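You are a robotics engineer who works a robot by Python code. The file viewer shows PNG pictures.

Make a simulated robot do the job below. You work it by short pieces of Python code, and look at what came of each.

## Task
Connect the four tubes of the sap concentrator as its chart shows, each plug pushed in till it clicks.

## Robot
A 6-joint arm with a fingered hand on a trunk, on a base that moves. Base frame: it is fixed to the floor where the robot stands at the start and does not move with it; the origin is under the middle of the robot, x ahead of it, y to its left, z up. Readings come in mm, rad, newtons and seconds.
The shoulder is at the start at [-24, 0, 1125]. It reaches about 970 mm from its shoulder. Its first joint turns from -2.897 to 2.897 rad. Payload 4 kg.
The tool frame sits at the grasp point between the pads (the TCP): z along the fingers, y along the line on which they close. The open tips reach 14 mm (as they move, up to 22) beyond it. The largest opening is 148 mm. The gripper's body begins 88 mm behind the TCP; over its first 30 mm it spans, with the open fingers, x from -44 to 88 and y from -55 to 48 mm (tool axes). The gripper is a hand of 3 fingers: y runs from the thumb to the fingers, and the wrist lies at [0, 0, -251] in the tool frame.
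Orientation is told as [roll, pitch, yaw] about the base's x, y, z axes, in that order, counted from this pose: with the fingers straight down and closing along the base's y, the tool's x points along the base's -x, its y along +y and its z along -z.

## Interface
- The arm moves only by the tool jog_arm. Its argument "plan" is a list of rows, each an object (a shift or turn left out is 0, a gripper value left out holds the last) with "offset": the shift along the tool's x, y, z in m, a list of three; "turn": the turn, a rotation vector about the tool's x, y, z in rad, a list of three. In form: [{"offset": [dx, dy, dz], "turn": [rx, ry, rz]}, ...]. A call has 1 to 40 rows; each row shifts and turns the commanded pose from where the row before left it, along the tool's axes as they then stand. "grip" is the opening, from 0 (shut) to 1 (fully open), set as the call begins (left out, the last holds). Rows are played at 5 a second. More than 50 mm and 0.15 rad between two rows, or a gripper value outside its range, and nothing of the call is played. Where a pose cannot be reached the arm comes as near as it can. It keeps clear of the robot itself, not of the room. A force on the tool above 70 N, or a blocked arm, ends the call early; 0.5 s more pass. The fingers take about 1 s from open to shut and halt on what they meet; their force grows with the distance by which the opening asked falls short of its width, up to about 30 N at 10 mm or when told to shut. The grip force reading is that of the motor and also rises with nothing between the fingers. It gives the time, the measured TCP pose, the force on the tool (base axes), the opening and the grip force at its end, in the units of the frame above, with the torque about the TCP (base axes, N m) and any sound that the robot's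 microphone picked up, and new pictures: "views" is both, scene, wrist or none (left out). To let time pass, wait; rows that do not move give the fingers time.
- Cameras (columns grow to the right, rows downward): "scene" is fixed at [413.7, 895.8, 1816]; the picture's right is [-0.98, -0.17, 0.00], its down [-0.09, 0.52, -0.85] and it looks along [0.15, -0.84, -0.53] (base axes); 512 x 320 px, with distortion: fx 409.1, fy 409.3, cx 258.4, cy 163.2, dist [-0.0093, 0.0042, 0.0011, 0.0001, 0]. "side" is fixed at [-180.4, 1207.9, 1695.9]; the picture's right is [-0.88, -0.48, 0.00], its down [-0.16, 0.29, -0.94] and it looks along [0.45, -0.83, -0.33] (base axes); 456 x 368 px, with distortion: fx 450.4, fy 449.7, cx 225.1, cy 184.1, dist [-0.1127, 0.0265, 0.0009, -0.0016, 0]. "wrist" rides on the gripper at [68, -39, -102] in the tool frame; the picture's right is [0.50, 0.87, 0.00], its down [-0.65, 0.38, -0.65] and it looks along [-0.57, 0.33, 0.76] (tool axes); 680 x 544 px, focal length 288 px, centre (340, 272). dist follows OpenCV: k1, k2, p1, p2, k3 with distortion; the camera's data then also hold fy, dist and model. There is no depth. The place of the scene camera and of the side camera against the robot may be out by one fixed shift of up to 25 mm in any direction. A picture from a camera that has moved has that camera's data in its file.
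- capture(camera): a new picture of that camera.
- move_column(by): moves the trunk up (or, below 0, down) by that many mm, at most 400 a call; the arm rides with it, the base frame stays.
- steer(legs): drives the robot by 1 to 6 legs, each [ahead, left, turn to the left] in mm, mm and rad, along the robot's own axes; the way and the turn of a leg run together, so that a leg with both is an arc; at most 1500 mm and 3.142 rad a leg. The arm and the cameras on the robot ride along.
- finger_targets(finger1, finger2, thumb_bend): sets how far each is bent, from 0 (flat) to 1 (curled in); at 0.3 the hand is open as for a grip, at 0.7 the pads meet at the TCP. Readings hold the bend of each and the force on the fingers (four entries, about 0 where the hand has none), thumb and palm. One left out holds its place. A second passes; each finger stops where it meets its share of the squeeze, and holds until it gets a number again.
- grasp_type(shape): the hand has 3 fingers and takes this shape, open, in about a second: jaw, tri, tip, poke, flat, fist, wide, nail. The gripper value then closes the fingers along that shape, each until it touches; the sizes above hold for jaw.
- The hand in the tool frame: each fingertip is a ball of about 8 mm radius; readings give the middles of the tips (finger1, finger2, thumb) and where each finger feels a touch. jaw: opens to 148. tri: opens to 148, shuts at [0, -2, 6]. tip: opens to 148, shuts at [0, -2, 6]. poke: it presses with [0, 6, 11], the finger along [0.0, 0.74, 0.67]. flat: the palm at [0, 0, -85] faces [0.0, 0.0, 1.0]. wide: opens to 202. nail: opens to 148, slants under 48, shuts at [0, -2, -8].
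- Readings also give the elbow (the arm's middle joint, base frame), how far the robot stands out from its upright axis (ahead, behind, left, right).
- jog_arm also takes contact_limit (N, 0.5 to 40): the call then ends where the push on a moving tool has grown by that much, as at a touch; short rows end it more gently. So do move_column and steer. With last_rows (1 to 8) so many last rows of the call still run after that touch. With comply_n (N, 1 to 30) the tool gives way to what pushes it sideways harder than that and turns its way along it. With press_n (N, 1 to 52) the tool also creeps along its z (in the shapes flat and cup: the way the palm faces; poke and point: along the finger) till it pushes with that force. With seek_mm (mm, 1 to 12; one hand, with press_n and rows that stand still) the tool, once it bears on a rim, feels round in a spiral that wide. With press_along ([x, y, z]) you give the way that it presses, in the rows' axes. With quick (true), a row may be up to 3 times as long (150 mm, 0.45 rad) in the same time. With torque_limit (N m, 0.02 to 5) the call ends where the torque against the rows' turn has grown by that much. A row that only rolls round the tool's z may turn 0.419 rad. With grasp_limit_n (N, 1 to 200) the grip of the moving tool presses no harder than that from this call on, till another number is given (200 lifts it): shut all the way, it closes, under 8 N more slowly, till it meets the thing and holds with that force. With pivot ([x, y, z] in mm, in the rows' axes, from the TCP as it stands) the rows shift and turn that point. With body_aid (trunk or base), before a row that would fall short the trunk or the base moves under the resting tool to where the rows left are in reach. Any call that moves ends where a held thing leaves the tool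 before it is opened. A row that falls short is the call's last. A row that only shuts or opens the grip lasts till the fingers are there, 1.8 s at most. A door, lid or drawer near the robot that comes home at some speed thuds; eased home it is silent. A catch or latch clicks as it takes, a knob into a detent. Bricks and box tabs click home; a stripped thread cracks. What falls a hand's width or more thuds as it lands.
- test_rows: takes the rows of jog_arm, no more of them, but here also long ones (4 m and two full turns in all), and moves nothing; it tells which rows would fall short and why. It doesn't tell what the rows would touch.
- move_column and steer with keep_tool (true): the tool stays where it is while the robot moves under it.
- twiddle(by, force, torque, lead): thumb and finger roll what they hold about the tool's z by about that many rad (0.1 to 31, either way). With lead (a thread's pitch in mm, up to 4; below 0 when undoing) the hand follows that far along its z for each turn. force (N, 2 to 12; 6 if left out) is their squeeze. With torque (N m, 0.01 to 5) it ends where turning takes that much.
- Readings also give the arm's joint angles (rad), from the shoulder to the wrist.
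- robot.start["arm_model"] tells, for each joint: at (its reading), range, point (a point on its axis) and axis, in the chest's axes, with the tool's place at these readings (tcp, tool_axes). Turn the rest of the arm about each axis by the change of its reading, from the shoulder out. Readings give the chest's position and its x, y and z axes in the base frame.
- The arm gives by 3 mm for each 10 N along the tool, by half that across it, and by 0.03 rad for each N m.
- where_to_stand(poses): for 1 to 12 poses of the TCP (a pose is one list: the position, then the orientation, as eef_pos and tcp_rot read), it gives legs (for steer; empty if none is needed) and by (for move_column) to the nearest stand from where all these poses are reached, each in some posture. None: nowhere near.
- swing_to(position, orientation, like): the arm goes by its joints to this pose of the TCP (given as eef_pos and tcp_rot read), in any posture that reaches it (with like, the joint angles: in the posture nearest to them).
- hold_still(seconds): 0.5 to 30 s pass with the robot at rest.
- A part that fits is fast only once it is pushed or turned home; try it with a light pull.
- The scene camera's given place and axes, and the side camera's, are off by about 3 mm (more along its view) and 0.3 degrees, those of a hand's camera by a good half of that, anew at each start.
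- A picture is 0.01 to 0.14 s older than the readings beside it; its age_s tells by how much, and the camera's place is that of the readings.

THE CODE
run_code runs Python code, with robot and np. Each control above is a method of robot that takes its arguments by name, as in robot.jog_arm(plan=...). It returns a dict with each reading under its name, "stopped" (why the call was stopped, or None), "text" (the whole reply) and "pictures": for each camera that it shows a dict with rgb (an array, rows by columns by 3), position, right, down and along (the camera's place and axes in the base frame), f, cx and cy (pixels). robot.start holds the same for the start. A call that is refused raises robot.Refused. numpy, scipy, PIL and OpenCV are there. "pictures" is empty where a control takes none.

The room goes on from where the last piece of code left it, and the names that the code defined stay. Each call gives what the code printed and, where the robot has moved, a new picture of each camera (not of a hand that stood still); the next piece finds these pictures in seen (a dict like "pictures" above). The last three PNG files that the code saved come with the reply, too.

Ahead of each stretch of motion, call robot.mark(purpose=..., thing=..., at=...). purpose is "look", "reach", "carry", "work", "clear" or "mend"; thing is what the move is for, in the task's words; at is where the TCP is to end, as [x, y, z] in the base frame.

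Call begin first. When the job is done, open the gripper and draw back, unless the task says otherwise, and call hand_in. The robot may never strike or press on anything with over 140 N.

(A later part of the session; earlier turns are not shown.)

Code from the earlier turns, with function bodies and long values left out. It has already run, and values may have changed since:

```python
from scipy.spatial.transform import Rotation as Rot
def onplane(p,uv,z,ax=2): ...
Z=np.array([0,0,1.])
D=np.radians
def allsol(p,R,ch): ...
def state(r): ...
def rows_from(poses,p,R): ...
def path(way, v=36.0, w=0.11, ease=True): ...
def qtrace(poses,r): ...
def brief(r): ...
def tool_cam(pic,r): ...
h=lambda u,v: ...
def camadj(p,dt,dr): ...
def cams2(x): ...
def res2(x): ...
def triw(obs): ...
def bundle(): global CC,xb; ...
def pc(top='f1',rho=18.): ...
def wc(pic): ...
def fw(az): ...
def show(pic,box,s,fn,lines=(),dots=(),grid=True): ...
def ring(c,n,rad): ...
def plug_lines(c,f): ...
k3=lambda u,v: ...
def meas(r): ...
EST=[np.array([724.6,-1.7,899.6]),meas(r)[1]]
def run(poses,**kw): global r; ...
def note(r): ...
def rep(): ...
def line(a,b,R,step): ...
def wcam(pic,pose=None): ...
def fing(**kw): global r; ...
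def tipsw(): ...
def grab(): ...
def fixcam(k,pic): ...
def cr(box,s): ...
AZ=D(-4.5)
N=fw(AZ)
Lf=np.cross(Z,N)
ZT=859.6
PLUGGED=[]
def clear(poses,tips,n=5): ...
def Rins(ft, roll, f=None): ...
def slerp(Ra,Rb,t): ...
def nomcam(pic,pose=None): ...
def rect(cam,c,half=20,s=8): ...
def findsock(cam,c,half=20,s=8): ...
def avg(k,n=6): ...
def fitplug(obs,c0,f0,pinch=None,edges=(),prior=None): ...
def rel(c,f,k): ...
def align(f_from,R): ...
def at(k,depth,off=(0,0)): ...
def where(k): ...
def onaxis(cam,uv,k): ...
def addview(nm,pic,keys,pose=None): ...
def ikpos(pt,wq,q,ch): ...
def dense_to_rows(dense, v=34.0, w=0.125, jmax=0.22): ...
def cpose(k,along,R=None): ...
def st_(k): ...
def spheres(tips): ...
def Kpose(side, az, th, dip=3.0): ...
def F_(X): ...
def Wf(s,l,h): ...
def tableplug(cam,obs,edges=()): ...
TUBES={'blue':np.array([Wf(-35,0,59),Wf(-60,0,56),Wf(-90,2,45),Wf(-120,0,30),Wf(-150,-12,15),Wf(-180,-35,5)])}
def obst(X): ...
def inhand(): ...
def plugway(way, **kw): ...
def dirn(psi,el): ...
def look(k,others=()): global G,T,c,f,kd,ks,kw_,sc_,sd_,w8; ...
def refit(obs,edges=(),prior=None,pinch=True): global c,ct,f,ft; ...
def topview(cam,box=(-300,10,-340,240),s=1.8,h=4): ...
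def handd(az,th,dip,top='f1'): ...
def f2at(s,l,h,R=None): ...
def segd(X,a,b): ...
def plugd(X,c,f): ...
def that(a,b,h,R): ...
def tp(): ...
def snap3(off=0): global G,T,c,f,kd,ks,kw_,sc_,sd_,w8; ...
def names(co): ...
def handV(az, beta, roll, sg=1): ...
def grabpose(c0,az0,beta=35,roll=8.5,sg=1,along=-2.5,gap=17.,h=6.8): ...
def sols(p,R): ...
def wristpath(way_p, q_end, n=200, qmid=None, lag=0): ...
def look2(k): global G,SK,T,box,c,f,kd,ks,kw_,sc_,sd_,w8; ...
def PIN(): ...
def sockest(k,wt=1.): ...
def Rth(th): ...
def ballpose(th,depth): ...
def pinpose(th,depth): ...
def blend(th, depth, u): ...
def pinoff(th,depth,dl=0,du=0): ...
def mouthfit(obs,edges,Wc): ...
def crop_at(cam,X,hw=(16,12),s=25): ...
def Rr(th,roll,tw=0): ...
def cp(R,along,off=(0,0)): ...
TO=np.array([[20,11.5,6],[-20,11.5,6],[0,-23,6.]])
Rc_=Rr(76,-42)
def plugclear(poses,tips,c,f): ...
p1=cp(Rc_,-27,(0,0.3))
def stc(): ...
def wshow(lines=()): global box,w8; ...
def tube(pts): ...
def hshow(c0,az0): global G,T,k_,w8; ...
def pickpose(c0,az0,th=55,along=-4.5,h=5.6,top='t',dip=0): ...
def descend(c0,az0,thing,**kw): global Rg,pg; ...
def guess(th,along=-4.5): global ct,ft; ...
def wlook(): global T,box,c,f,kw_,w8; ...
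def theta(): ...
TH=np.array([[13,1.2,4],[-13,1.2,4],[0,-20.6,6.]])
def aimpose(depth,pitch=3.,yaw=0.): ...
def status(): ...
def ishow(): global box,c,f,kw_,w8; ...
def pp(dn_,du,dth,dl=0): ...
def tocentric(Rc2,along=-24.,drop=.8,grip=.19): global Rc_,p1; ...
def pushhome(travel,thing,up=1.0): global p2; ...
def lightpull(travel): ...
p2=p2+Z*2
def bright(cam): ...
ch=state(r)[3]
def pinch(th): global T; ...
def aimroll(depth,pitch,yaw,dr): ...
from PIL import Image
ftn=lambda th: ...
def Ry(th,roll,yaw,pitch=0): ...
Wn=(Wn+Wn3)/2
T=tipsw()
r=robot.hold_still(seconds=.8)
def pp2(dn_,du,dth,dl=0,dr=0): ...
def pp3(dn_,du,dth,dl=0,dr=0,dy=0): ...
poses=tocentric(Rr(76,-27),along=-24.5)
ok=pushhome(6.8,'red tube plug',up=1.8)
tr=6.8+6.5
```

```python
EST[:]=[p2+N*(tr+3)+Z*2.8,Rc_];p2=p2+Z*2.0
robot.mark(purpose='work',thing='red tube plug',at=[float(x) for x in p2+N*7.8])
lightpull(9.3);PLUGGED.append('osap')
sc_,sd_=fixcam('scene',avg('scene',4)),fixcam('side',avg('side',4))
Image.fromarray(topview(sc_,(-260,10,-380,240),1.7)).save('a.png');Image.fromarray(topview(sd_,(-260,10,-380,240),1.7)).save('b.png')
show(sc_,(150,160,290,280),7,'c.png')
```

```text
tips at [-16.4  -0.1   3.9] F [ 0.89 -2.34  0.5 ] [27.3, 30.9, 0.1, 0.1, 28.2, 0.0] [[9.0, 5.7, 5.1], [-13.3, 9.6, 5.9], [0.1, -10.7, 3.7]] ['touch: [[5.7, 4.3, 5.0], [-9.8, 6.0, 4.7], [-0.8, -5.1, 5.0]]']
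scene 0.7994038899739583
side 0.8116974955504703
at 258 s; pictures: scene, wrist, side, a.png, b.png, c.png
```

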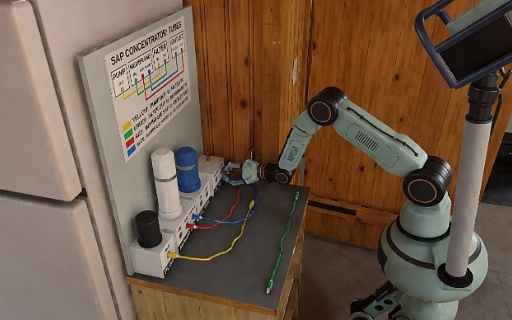

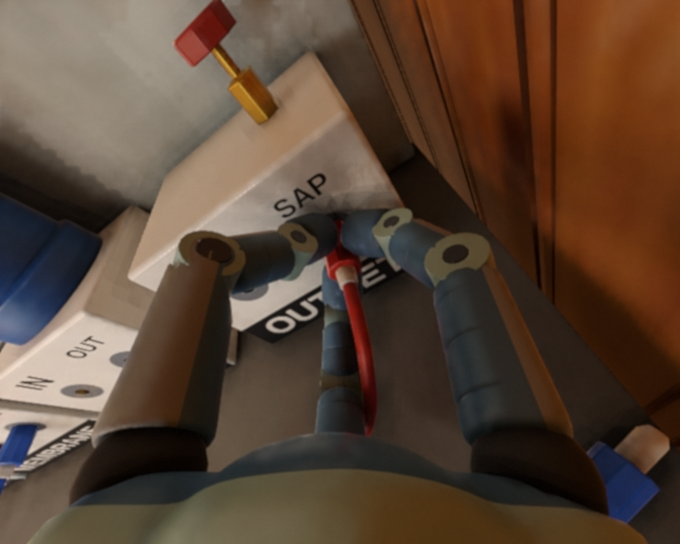

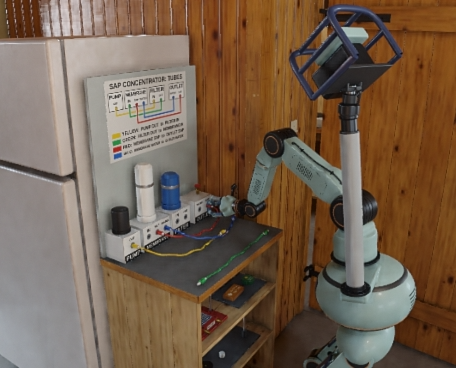

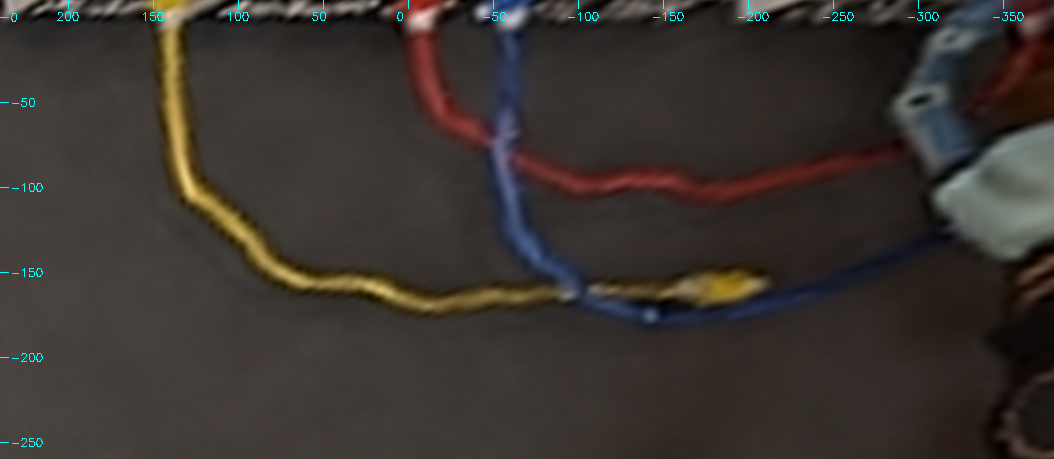

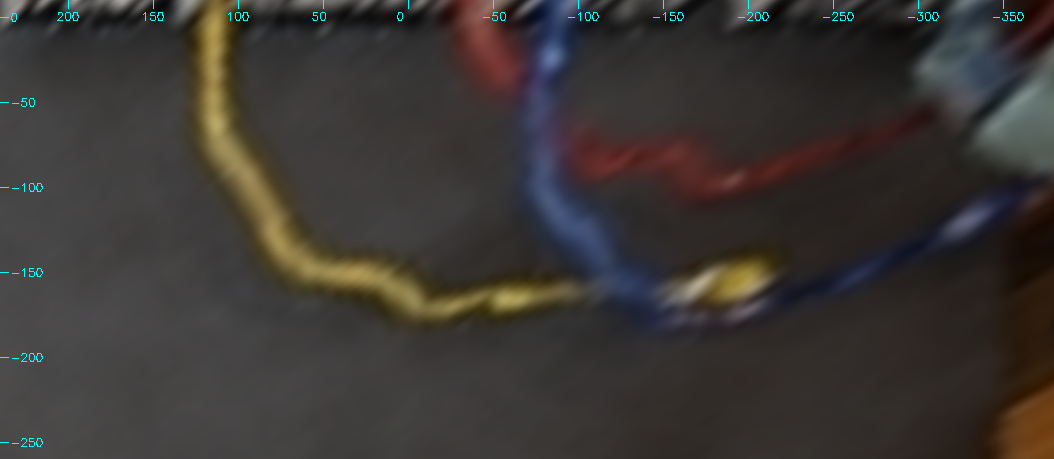

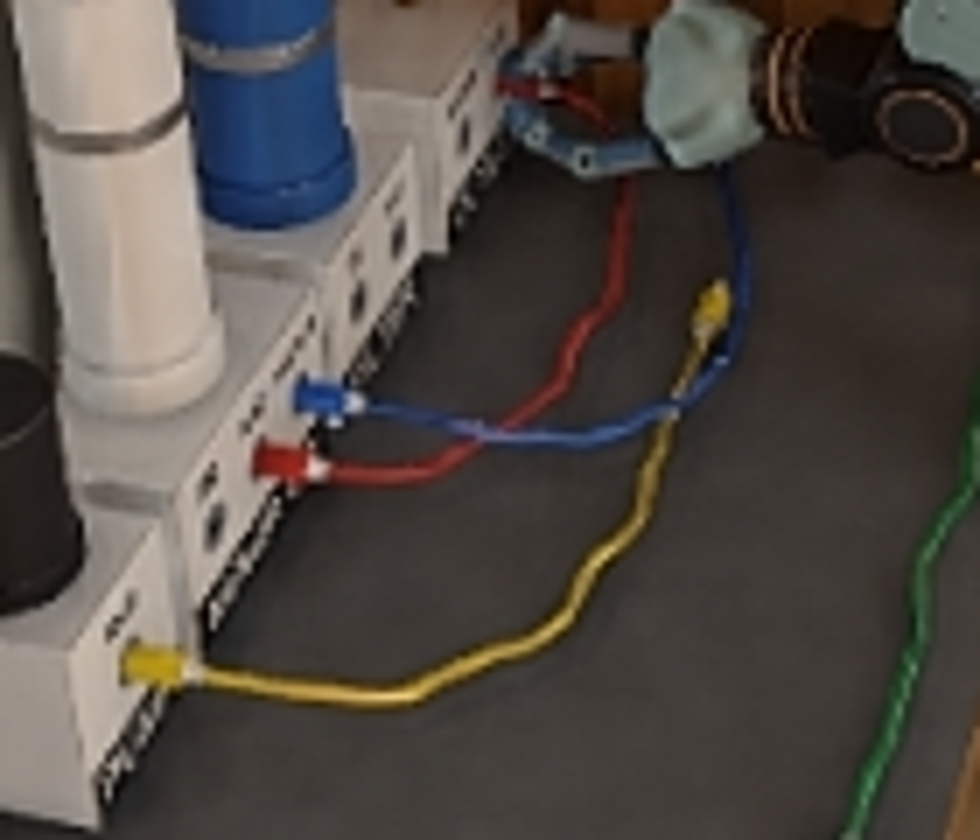

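```python
TUBES['red']=tube([(-34,50,59),(-75,38,50),(-97,-15,35),(-107,-78,23),(-102,-135,14),(-107,-175,10),(-95,-235,17),(-80,-280,38),(-55,-294,54),(-34,-297,59)])
TUBES['blue']=tube([(-34,0,59),(-101,-12,48),(-146,-59,26),(-172,-123,10),(-175,-185,4),(-157,-255,4),(-123,-320,7)])
print([F_(x).round(0) for x in TUBES['yel'][::4]])
azs=AZ+D(-72);cs=Wf(-157,-255,7.4)
ps_,Rs_=pickpose(cs,azs,th=40,along=0,h=7.5);phs=ps_+Z*24
qe=[x for x in allsol(phs,Rs_,ch) if x[4]<0][0];print(qe.round(2),np.round(state(r)[2],2))
E0=list(EST);pa=EST[0]-N*2
EST[0]=pa
dense=wristpath(([pa,pa-N*20+Z*7,pa-N*48+Z*22+Lf*5,(pa+phs)/2-N*22+Z*32,phs],[0,.17,.36,.62,1]),qe[3:],qmid=[(.17,np.array(state(r)[2])[3:]+[.03,.06,-.02])])
EST[:]=E0
poses=dense_to_rows(dense);print(len(poses),np.linalg.norm(poses[-1][0]-phs),Rot.from_matrix(poses[-1][1].T@Rs_).magnitude())
for p_,R_ in poses: print(F_(p_+R_@[0,0,6]).round(0),clear([(p_,R_)],TO,3))
print(clear([(ps_,Rs_)],TO,4),TO)
```

```text
[array([-34., 190.,  59.]), array([-101.,  169.,   43.]), array([-133.,  112.,   13.]), array([-150.,   42.,    4.]), array([-161.,  -29.,    4.]), array([-158., -102.,    4.]), array([-158., -175.,    6.])]
[ 0.08  0.67  1.73  2.   -0.72  2.2 ] [ 0.41  0.9   1.77 -0.26 -1.03  2.8 ]
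16 0.011258089067915934 0.0014678227419820439
[ -29. -296.   64.] [('tube red', (-5.9, 'f2pip')), ('plug osap', (1.4, 'f2tip')), ('box', (14.0, 'thtip'))]
[ -50. -295.   75.] [('tube red', (-0.7, 'f2tip')), ('plug osap', (0.2, 'f2tip')), ('wall', (19.4, 'f1pip'))]
[ -72. -291.   82.] [('tube red', (9.3, 'f2tip')), ('plug osap', (19.6, 'f2tip')), ('wall', (31.2, 'f1pip'))]
[ -88. -286.   82.] [('tube red', (17.1, 'f2tip')), ('plug osap', (35.4, 'f2tip')), ('wall', (43.4, 'f1pip'))]
[-101. -281.   82.] [('tube red', (24.3, 'f2tip')), ('plug osap', (47.1, 'thtip')), ('tube blue', (47.1, 'f2pip'))]
[-111. -278.   82.] [('tube red', (30.1, 'f2tip')), ('tube blue', (48.6, 'f2pip')), ('table', (50.9, 'f2pip'))]
[-119. -275.   79.] [('tube red', (33.4, 'f2tip')), ('tube blue', (49.1, 'f2pip')), ('table', (51.2, 'f2pip'))]
[-125. -273.   75.] [('tube red', (34.9, 'f2tip')), ('tube blue', (48.9, 'f2pip')), ('table', (50.2, 'f2dip'))]
[-131. -271.   70.] [('tube red', (35.4, 'f2tip')), ('table', (47.0, 'f2tip')), ('tube blue', (47.3, 'f2tip'))]
[-136. -269.   65.] [('tube red', (35.5, 'f2tip')), ('tube blue', (42.5, 'f2tip')), ('table', (42.7, 'f2tip'))]
[-141. -267.   60.] [('tube red', (35.2, 'f2tip')), ('tube blue', (37.8, 'f2tip')), ('table', (38.3, 'f2tip'))]
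[-145. -265.   54.] [('tube blue', (33.3, 'f2tip')), ('table', (34.0, 'f2tip')), ('tube red', (34.8, 'f2tip'))]
[-149. -264.   49.] [('tube blue', (28.9, 'f2tip')), ('table', (29.8, 'f2tip')), ('tube red', (33.5, 'f2dip'))]
[-152. -262.   43.] [('tube blue', (24.7, 'f1tip')), ('table', (25.7, 'f2tip')), ('tube red', (31.8, 'f2dip'))]
[-154. -261.   40.] [('tube blue', (22.0, 'f1tip')), ('table', (22.9, 'f2tip')), ('tube red', (30.7, 'f2dip'))]
[-155. -261.   38.] [('tube blue', (20.7, 'f1tip')), ('table', (21.5, 'f1tip')), ('tube red', (30.2, 'f2dip'))]
[('table', (-2.5, 'f1tip')), ('tube blue', (7.6, 'f1tip')), ('tube red', (14.6, 'f2pip')), ('tube yel', (32.7, 'f2pip'))] [[ 20.   11.5   6. ]
 [-20.   11.5   6. ]
 [  0.  -23.    6. ]]
at 258 s; pictures: none, as the robot has not moved
```

```python
robot.mark(purpose='work',thing='red tube plug',at=[float(x) for x in EST[0]-N*2])
pa=EST[0]-N*2;run([(pa+N*1,Rc_),(pa,Rc_)]);stc();EST[:]=[pa,Rc_]
if (np.array(r['wrist_force'])@N)>1.5:
    ps_,Rs_=pickpose(cs,azs,th=40,along=0,h=9.9);phs=ps_+Z*22
    qe=[x for x in allsol(ps_,Rs_,ch) if x[4]<0][0];up_=-Rc_[:,1];up_=up_-N*(up_@N)
    dense=wristpath(([pa,pa-N*15+up_*8,pa-N*38+up_*28,(pa+phs)/2-N*22+Z*32,phs+Z*4,ps_],[0,.13,.3,.55,.86,1]),qe[3:],qmid=[(.13,np.array(state(r)[2])[3:]+[.02,.04,-.02]),(.86,qe[3:]-[.06,0,-.02])])
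    poses=dense_to_rows(dense);print(len(poses),np.linalg.norm(poses[-1][0]-ps_),Rot.from_matrix(poses[-1][1].T@Rs_).magnitude())
    TO3=[[21.6,12.5,6],[-21.6,12.5,6],[0,-25,6]]
    for p_,R_ in poses: print(F_(p_+R_@[0,0,6]).round(0),clear([(p_,R_)],TO3,3))
```

```text
tips at [-16.1  -0.1   4.9] F [ 4.76 -3.14 -0.3 ] [26.6, 30.4, 0.0, 0.0, 27.7, 0.0] [[8.9, 3.7, 5.4], [-13.3, 9.6, 5.9], [0.1, -10.7, 3.7]] ['touch: [[5.5, 4.5, 5.6], [-10.4, 7.1, 4.9], [-0.6, -5.9, 5.7]]']
16 0.0010822166305658836 0.0013199591179229773
[ -29. -294.   65.] [('tube red', (-4.7, 'f2pip')), ('plug osap', (4.2, 'f2tip')), ('box', (13.4, 'thtip'))]
[ -45. -288.   78.] [('plug osap', (5.3, 'f2tip')), ('tube red', (8.0, 'f2tip')), ('wall', (25.5, 'f1pip'))]
[ -57. -285.   85.] [('tube red', (13.4, 'f2tip')), ('plug osap', (13.8, 'f2tip')), ('wall', (36.3, 'f1pip'))]
[ -67. -283.   85.] [('tube red', (15.2, 'f2tip')), ('plug osap', (20.8, 'f2tip')), ('wall', (45.1, 'f1pip'))]
[ -78. -283.   84.] [('tube red', (16.9, 'f2tip')), ('plug osap', (28.2, 'f2tip')), ('table', (48.2, 'f2pip'))]
[ -88. -282.   84.] [('tube red', (19.4, 'f2tip')), ('plug osap', (35.6, 'f2tip')), ('table', (50.5, 'f2pip'))]
[ -98. -281.   83.] [('tube red', (22.3, 'f2tip')), ('plug osap', (42.4, 'f2tip')), ('table', (53.1, 'f2pip'))]
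[-106. -280.   82.] [('tube red', (25.6, 'f2tip')), ('plug osap', (48.5, 'f2tip')), ('table', (56.1, 'f2pip'))]
[-113. -279.   81.] [('tube red', (28.8, 'f2tip')), ('plug osap', (53.9, 'f2tip')), ('table', (57.1, 'f2tip'))]
[-121. -276.   78.] [('tube red', (31.4, 'f2tip')), ('tube blue', (54.0, 'f1tip')), ('table', (55.7, 'f2tip'))]
[-129. -273.   74.] [('tube red', (33.6, 'f2tip')), ('tube blue', (49.5, 'f1tip')), ('table', (52.7, 'f2tip'))]
[-137. -269.   68.] [('tube red', (35.4, 'f2tip')), ('tube blue', (44.1, 'f1tip')), ('table', (48.3, 'f2tip'))]
[-146. -265.   60.] [('tube red', (36.6, 'f2tip')), ('tube blue', (37.7, 'f1tip')), ('table', (41.8, 'f2tip'))]
[-154. -261.   49.] [('tube blue', (29.0, 'f1tip')), ('table', (30.9, 'f1tip')), ('tube red', (35.3, 'f2dip'))]
[-155. -261.   28.] [('table', (10.5, 'f1tip')), ('tube blue', (14.0, 'f1tip')), ('tube red', (23.4, 'f2mid'))]
[-155. -261.   16.] [('table', (-0.7, 'f1tip')), ('tube blue', (9.5, 'f1tip')), ('tube red', (15.7, 'f2pip'))]
at 259 s; pictures: scene, wrist, side
```

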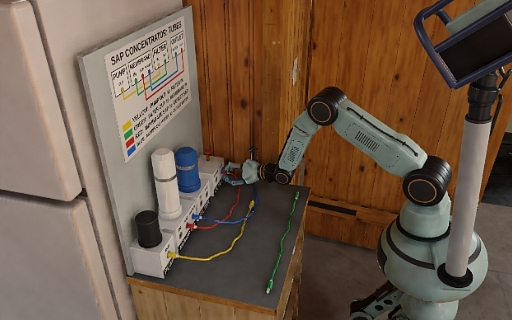

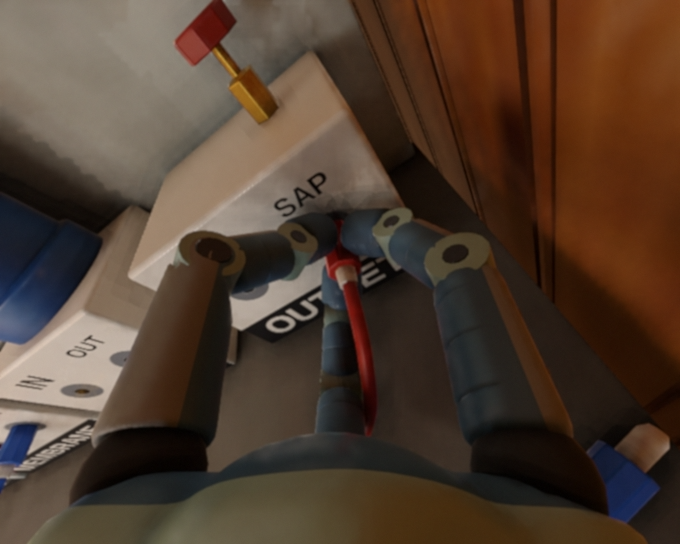

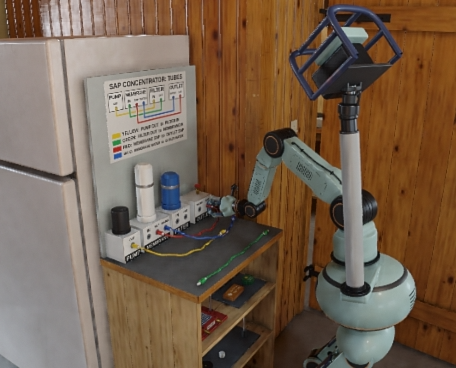

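```python
pa=EST[0].copy()
robot.mark(purpose='clear',thing='red tube plug',at=[float(x) for x in poses[2][0]])
run([(pa+N*1.5,Rc_),(pa+N*1.5,Rc_),(pa-N*2+up_*1,Rc_)]+poses[:3],grip=.22);tp()
if np.linalg.norm(r['wrist_force'])<2.5 and not r['stopped']:
    rest=poses[3:-1]+[(ps_+Z*4,Rs_),(ps_,Rs_)]
    robot.mark(purpose='reach',thing='blue tube',at=[float(x) for x in ps_])
    run(rest);tp()
```

```text
[[-65.7, -307.7, 85.0], [-60.2, -267.3, 64.2], [-47.6, -276.2, 107.6]] [-0.5, -0.6, 0.2] [0.61, 0.59, 0.61] [0.1, 0.0, 0.0, 0.0, 0.1, 0.0] [[20.6, 13.7, 4.9], [-25.2, 14.4, 5.3], [0.3, -23.9, 5.9]] []
[[-177.7, -258.4, 10.3], [-137.5, -245.2, 9.5], [-149.0, -278.3, 33.0]] [1.2, -0.4, 1.6] [0.61, 0.61, 0.61] [0.5, 1.1, 0.0, 0.0, 0.1, 0.1] [[21.5, 11.9, 5.1], [-20.8, 12.6, 6.1], [0.3, -23.9, 5.9]] ['touch: [[18.5, 15.7, 14.8], [-18.5, 15.3, 15.7], -]']
at 264 s; pictures: scene, wrist, side
```

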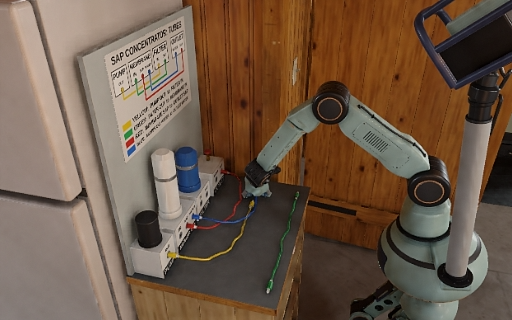

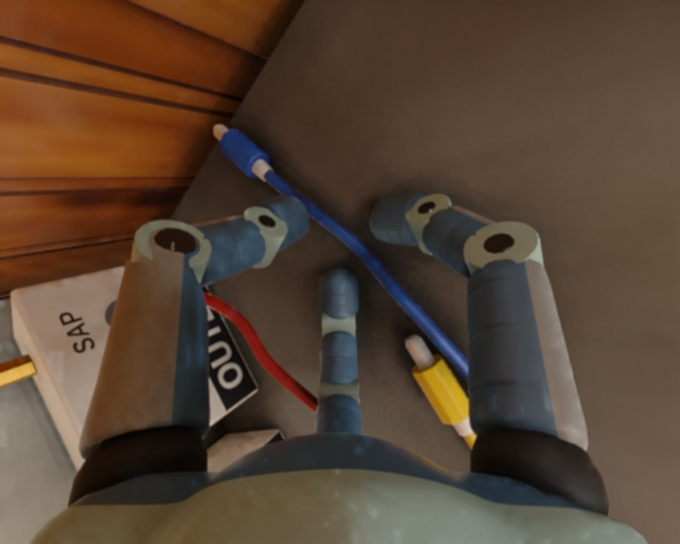

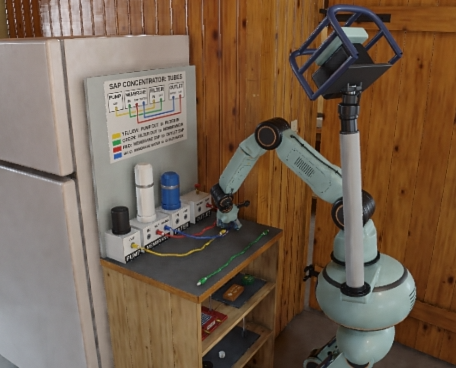

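```python
a8=avg('wrist',2);a8['rgb']=np.clip((a8['rgb']/255.)**.8*290,0,255).astype(np.uint8);w8=wcam(a8)
b=(385,320,505,460);k_=cr(b,7);show(w8,b,7,'a.png')
Image.fromarray(topview(w8,(-260,-60,-380,-130),3.5)).save('b.png')
```

```text
wrist 7.553164648212226
at 264 s; pictures: a.png, b.png
```

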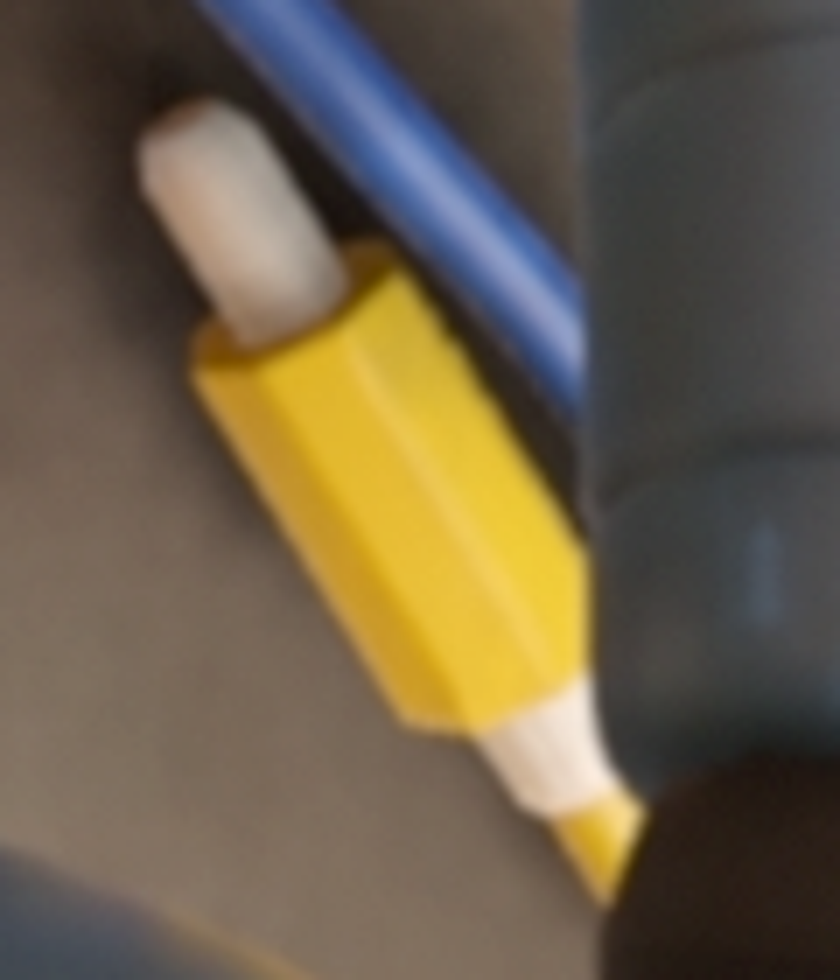

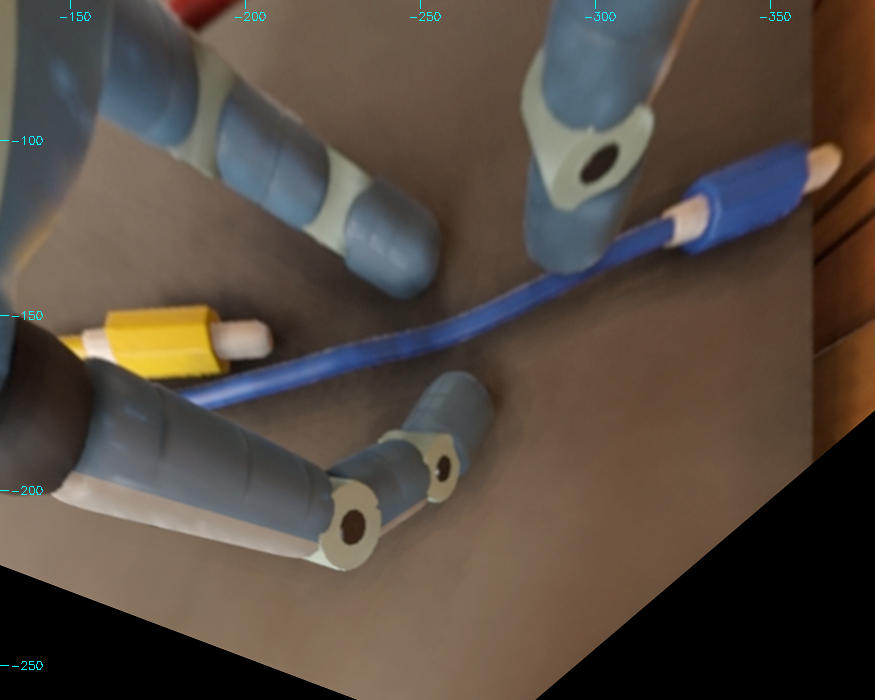

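```python
c0,az0=tableplug(w8,[(k_(200,165),'ball'),(k_(292,305),'front'),(k_(505,665),'rear'),(k_(575,785),'collar')],[(k_(190,370),7.7),(k_(400,718),7.7),(k_(395,245),7.7),(k_(585,545),7.7)])
EST[:]=[ps_.copy(),Rs_]
pe=ps_-N*70-Lf*2
poses=path([tuple(EST),(ps_-N*25-Lf*5,Rs_),(pe,Rs_)],v=13)
print(plugclear(poses,r['fingertips'],c0,fw(az0)),F_(pe+Rs_@np.array(r['fingertips'][1])))
if min(plugclear(poses,r['fingertips'],c0,fw(az0)))>2:
    robot.mark(purpose='work',thing='blue tube',at=[float(x) for x in pe])
    run(poses);tp()
    a8=avg('wrist',1);a8['rgb']=np.clip((a8['rgb']/255.)**.8*290,0,255).astype(np.uint8);w8=wcam(a8)
    Image.fromarray(topview(w8,(-280,-60,-380,-100),3.2)).save('b.png')
    sc_=fixcam('scene',avg('scene',3));Image.fromarray(topview(sc_,(-300,10,-380,100),2)).save('a.png')
```

```text
plug [-160.23 -180.24    7.4 ] heading off the panel normal -86.6 res [ 1.08  1.09  0.27  1.12  0.21 -1.01  0.1  -2.08 -0.24  0.11  0.15  0.69  0.86]
[np.float64(20.1), np.float64(15.4), np.float64(10.2), np.float64(8.6), np.float64(11.4), np.float64(17.4), np.float64(22.9), np.float64(25.8)] [-208.39 -246.98    8.15]
[[-246.4, -261.4, 9.8], [-206.8, -246.9, 8.8], [-218.4, -280.0, 32.3]] [1.3, -0.7, 3.5] [0.62, 0.61, 0.61] [2.2, 1.3, 0.1, 0.1, 0.0, 0.0] [[21.3, 10.6, 5.8], [-20.8, 12.6, 6.1], [0.3, -23.9, 5.9]] ['touch: [[17.2, 15.2, 15.3], [-17.6, 14.7, 14.8], -]']
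wrist 0.0
scene 0.7974405924479167
at 266 s; pictures: scene, wrist, side, b.png, a.png
```

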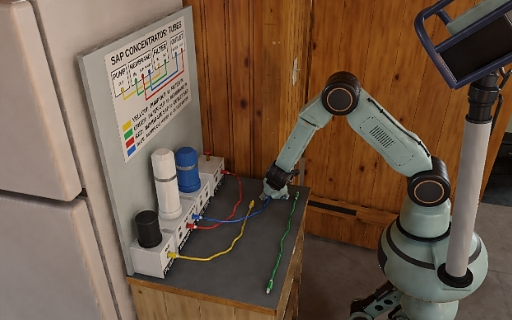

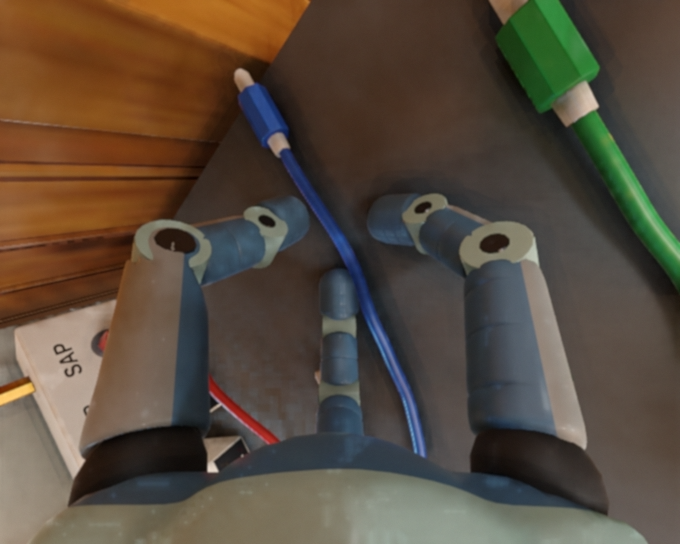

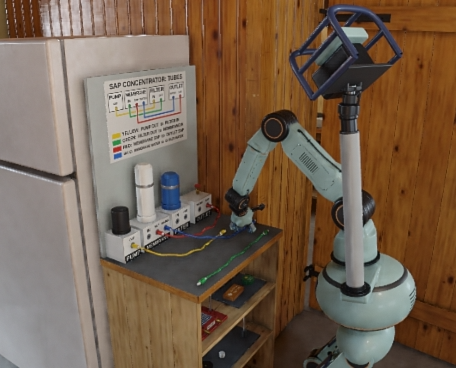

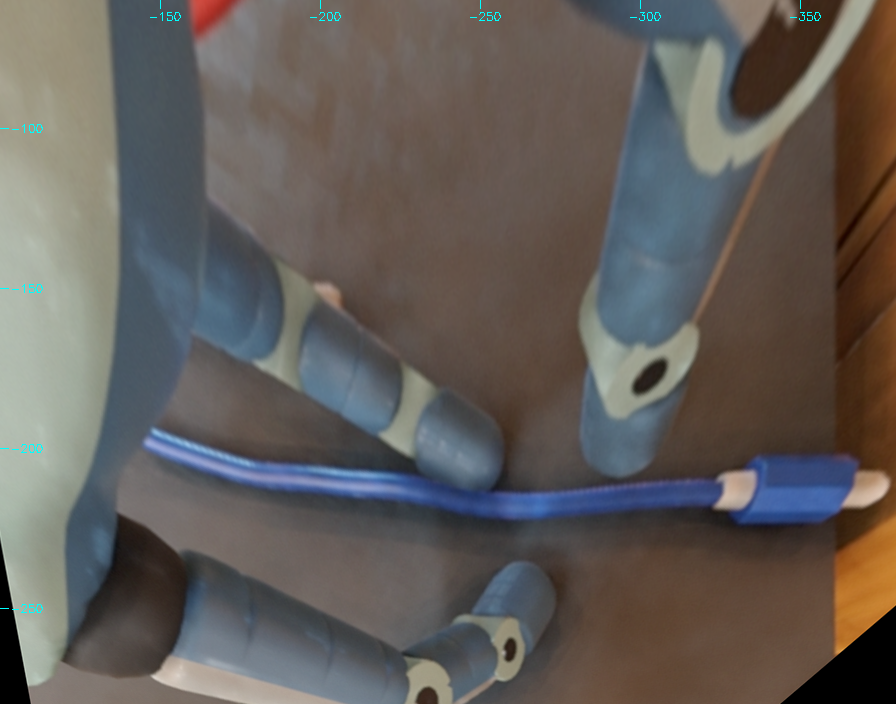

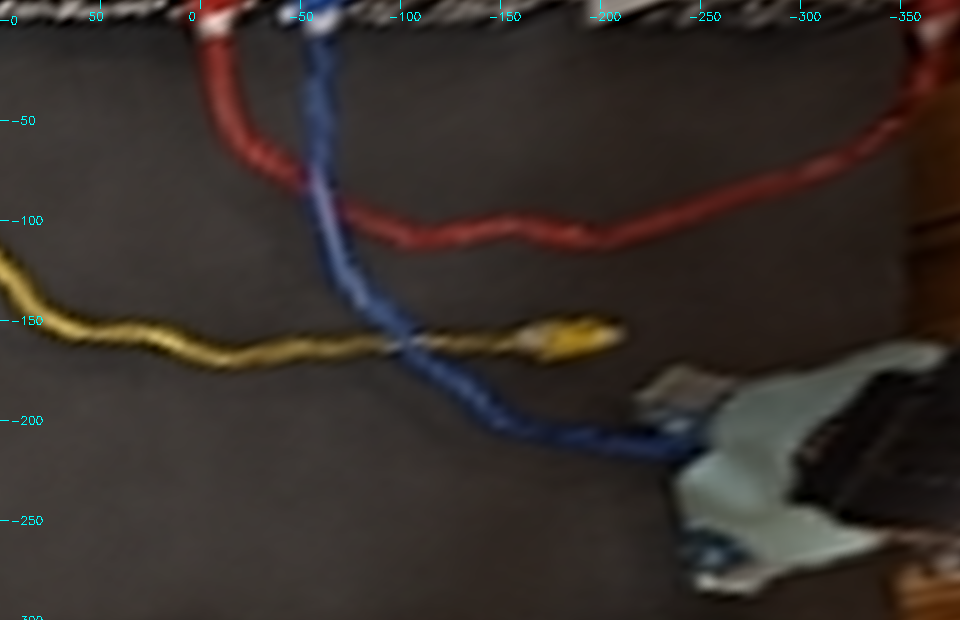

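```python
TUBES['blue']=tube([(-34,0,59),(-101,-12,48),(-150,-65,26),(-185,-125,10),(-207,-180,4),(-217,-255,4),(-213,-325,7)])
TUBES['red']=tube([(-34,50,59),(-75,38,50),(-97,-15,35),(-113,-90,20),(-106,-135,14),(-110,-190,10),(-97,-240,17),(-85,-277,36),(-60,-294,52),(-34,-297,59)])
pg,Rg=pickpose(c0,az0,th=50,h=3.6,along=-4);ph=pg+Z*25
pa,Ra=EST[0].copy(),EST[1].copy()
poses=path([(pa,Ra),(pa+Z*16+N*1+Lf*3,slerp(Ra,Rg,.1)),((pa+ph)/2+Z*17,slerp(Ra,Rg,.55)),(ph,Rg)],v=22,w=.08)
for p_,R_ in poses: print(F_(p_+R_@[0,0,6]).round(0),clear([(p_,R_)],TO3,3))
print(qtrace(poses) if 0 else [x.round(2) for x in allsol(ph,Rg,ch)],clear([(pg,Rg)],TH,5))
robot.mark(purpose='reach',thing='yellow tube plug',at=[float(x) for x in ph])
run(poses,grip=.2);tp();hshow(c0,az0)
```

```text
[-225. -262.   23.] [('tube blue', (2.2, 'f2tip')), ('table', (6.2, 'f2tip')), ('tube yel', (40.9, 'f2pip'))]
[-222. -256.   35.] [('tube blue', (13.9, 'f2tip')), ('table', (18.1, 'f2tip')), ('tube yel', (43.4, 'f2pip'))]
[-210. -242.   41.] [('tube blue', (20.3, 'f1tip')), ('table', (23.1, 'f2tip')), ('tube yel', (36.7, 'f2pip'))]
[-197. -227.   43.] [('tube blue', (18.3, 'f1tip')), ('table', (25.1, 'f2tip')), ('tube yel', (29.8, 'f2mid'))]
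[-185. -212.   43.] [('tube blue', (18.0, 'f1tip')), ('tube yel', (22.1, 'f2dip')), ('table', (24.9, 'f2tip'))]
[-173. -197.   41.] [('tube yel', (16.1, 'f2tip')), ('tube blue', (18.6, 'f1tip')), ('table', (22.6, 'f2tip'))]
[-164. -186.   38.] [('tube yel', (14.5, 'f2tip')), ('tube blue', (16.5, 'f1dip')), ('table', (19.6, 'f2tip'))]
[-160. -181.   36.] [('tube blue', (14.3, 'f1dip')), ('tube red', (15.0, 'f2pip')), ('tube yel', (15.6, 'f2tip'))]
[array([-0.13,  0.82,  1.52, -1.02,  1.13, -0.74]), array([-0.13,  2.08, -1.1 ,  2.16, -1.96,  1.28]), array([-0.13,  0.82,  1.52,  2.12, -1.13,  2.41])] [('tube blue', (-0.6, 'f1mid')), ('tube yel', (-0.1, 'f2tip')), ('tube red', (0.4, 'f2pip')), ('table', (2.6, 'f1tip')), ('plug mwat', (100.6, 'f2palm'))]
[[-178.5, -174.5, 27.8], [-141.0, -173.3, 27.6], [-159.0, -196.4, 53.1]] [-0.3, -0.4, 0.7] [0.62, 0.62, 0.62] [0.0, 0.1, 0.1, 0.0, 0.0, 0.1] [[18.7, 11.5, 5.0], [-18.8, 11.2, 6.3], [0.3, -22.6, 6.6]] []
at 268 s; pictures: scene, wrist, side, a.png
```

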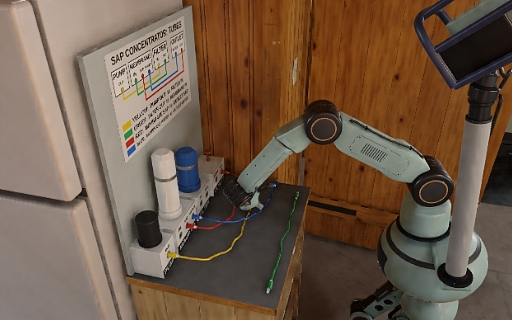

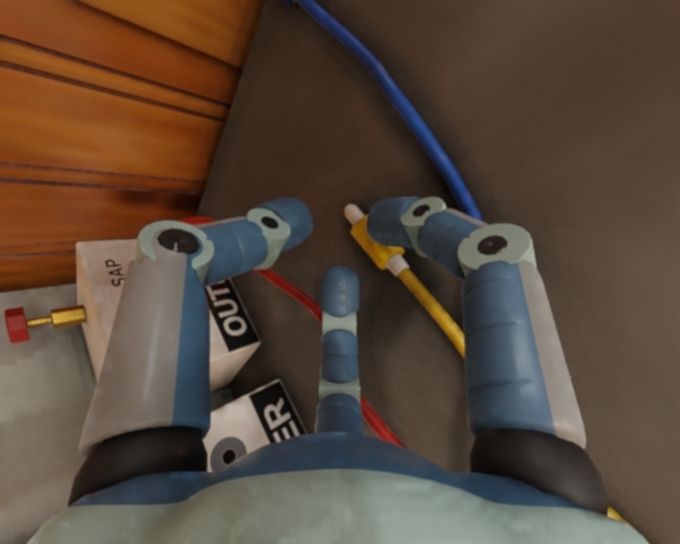

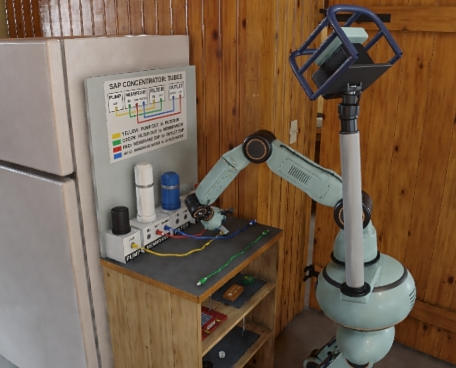

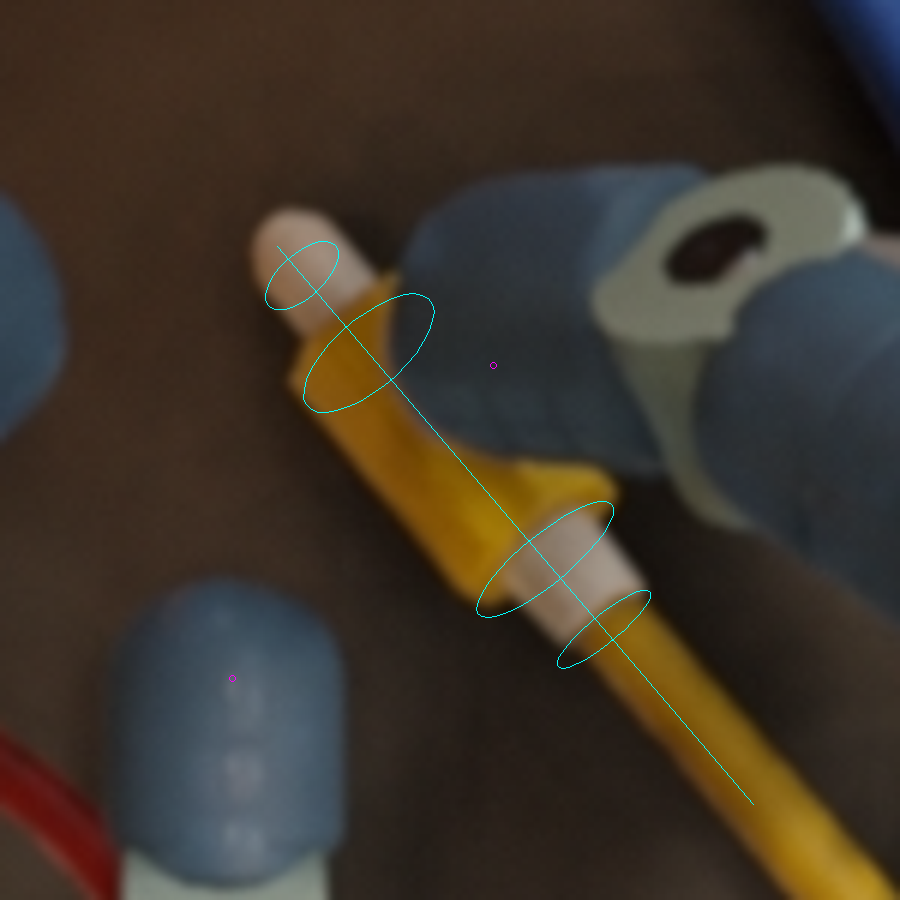

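```python
c0,az0=tableplug(w8,[(k_(298,255),'ball'),(k_(545,545),'rear'),(k_(610,622),'collar')],[(k_(290,382),7.7),(k_(472,602),7.7),(k_(618,490),7.7)])
for uv in((295,0),(380,72),(420,130),(450,172),(473,212)): print(F_(onplane(w8,np.array(uv,float),ZT+4)).round(0))
sc_=fixcam('scene',avg('scene',3));Image.fromarray(topview(sc_,(-300,10,-380,100),2)).save('a.png')
pg,Rg=pickpose(c0,az0,th=50,h=3.6,along=-4)
for nm,cc,rad in spheres(TH):
    if nm[:2] in('f1','f2'): print(nm,F_(pg+Rg@cc).round(0),rad)
```

```text
plug [-161.06 -181.25    7.4 ] heading off the panel normal -86.7 res [ 0.64  1.09 -0.12  0.21 -0.82 -0.73  0.45 -0.01 -0.09  0.42]
[-215. -329.    4.]
[-218. -243.    4.]
[-213. -205.    4.]
[-209. -179.    4.]
[-205. -159.    4.]
scene 0.7993876139322916
f1tip [-174. -180.   12.] 9
f1dip [-186. -164.   16.] 10
f1mid [-197. -151.   19.] 10
f1pip [-208. -137.   23.] 11
f1prox [-204. -119.   39.] 11
f1root [-200. -102.   54.] 13
f1palm [-196.  -90.   68.] 17
f2tip [-148. -179.   12.] 9
f2dip [-138. -162.   16.] 10
f2mid [-129. -147.   19.] 10
f2pip [-120. -132.   23.] 11
f2prox [-125. -115.   39.] 11
f2root [-131.  -98.   54.] 13
f2palm [-137.  -87.   68.] 17
at 268 s; pictures: a.png
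```

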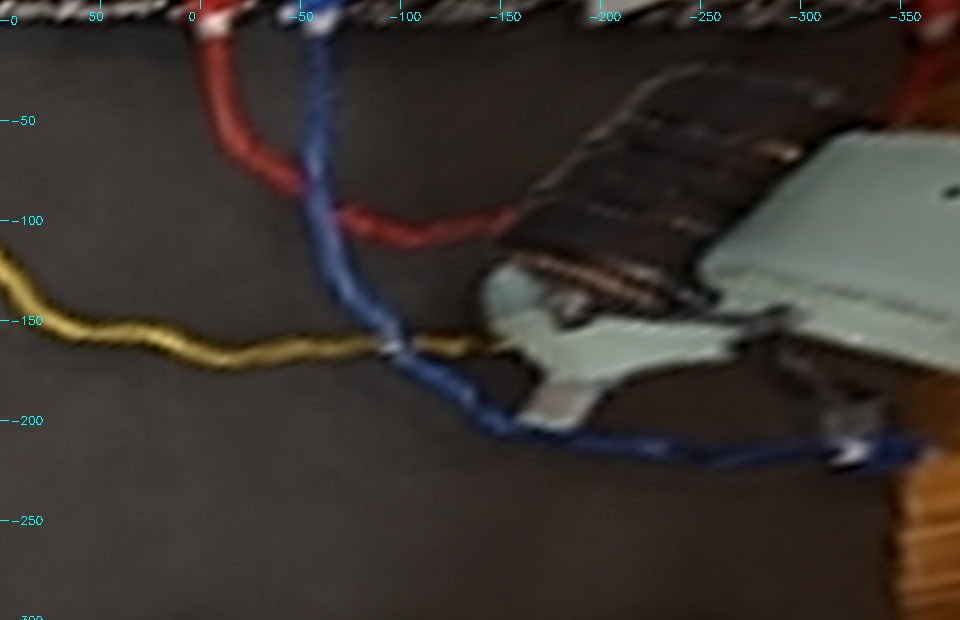

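```python
descend(c0,az0,'yellow tube plug',th=48,h=3.6,along=-4.0);print(r['touch'],r['moment'])
```

```text
[[-178.8, -177.2, 9.1], [-144.9, -174.5, 7.9], [-159.3, -195.2, 28.8]] [-0.4, 1.0, 8.0] [0.64, 0.65, 0.63] [4.4, 3.3, 0.0, 0.0, 0.0, 0.0] [[17.9, 6.6, 5.1], [-16.1, 8.0, 5.6], [-0.5, -20.8, 6.3]] ['touch: [[19.7, 13.6, 10.2], [-19.9, 13.6, 9.5], -]']
along [-5.04 -5.79 14.04] across [ 17.49 -16.52  -0.94]
[[19.7, 13.6, 10.2], [-19.9, 13.6, 9.5], None] [0.01, 0.05, 0.03]
at 270 s; pictures: scene, wrist, side
```

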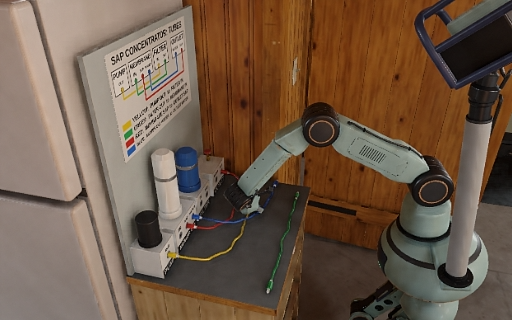

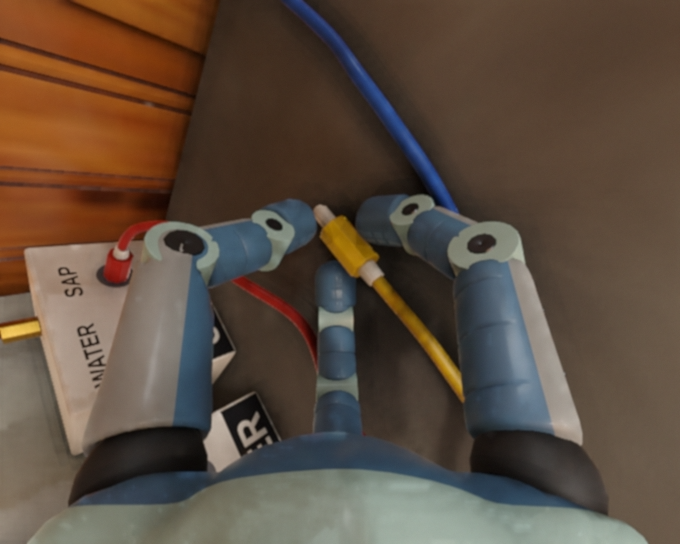

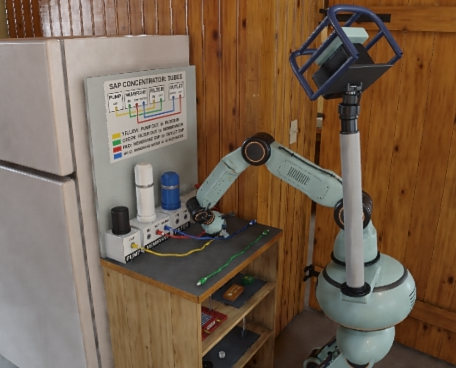

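```python
def pinch2(th):
    global T
    fing(finger1=.70,finger2=.70);tp()
    if r['fingertips'][0][0]-r['fingertips'][1][0]>25:
        fing(finger1=.76,finger2=.76);tp();T=tipsw();guess(th-2);wlook()
    else: print('CHECK')
pinch2(48)
```

```text
[[-174.5, -180.2, 8.7], [-146.6, -177.8, 8.5], [-159.2, -195.0, 28.8]] [-0.5, 2.4, 7.1] [0.66, 0.66, 0.63] [8.1, 7.6, 0.1, 0.0, 0.1, 0.0] [[14.0, 4.6, 8.0], [-14.0, 5.3, 7.7], [-0.5, -20.8, 6.3]] ['mean force: [-0.58, 1.29, 6.4]', 'touch: [[9.4, 7.1, 12.4], [-8.5, 6.7, 10.7], -]']
[[-173.5, -182.5, 9.5], [-147.7, -180.1, 8.7], [-159.3, -196.1, 26.2]] [1.1, -0.6, 0.3] [0.67, 0.67, 0.63] [10.0, 9.9, 0.0, 0.0, 0.1, 0.1] [[12.9, 1.3, 6.6], [-13.0, 2.5, 6.6], [-0.5, -20.8, 6.3]] ['mean force: [-0.2, 0.57, 2.0]', 'touch: [[7.8, 1.9, 6.7], [-7.5, 2.4, 7.3], -]']
wrist 3.9915585351787772
at 272 s; pictures: scene, wrist, side, a.png
```

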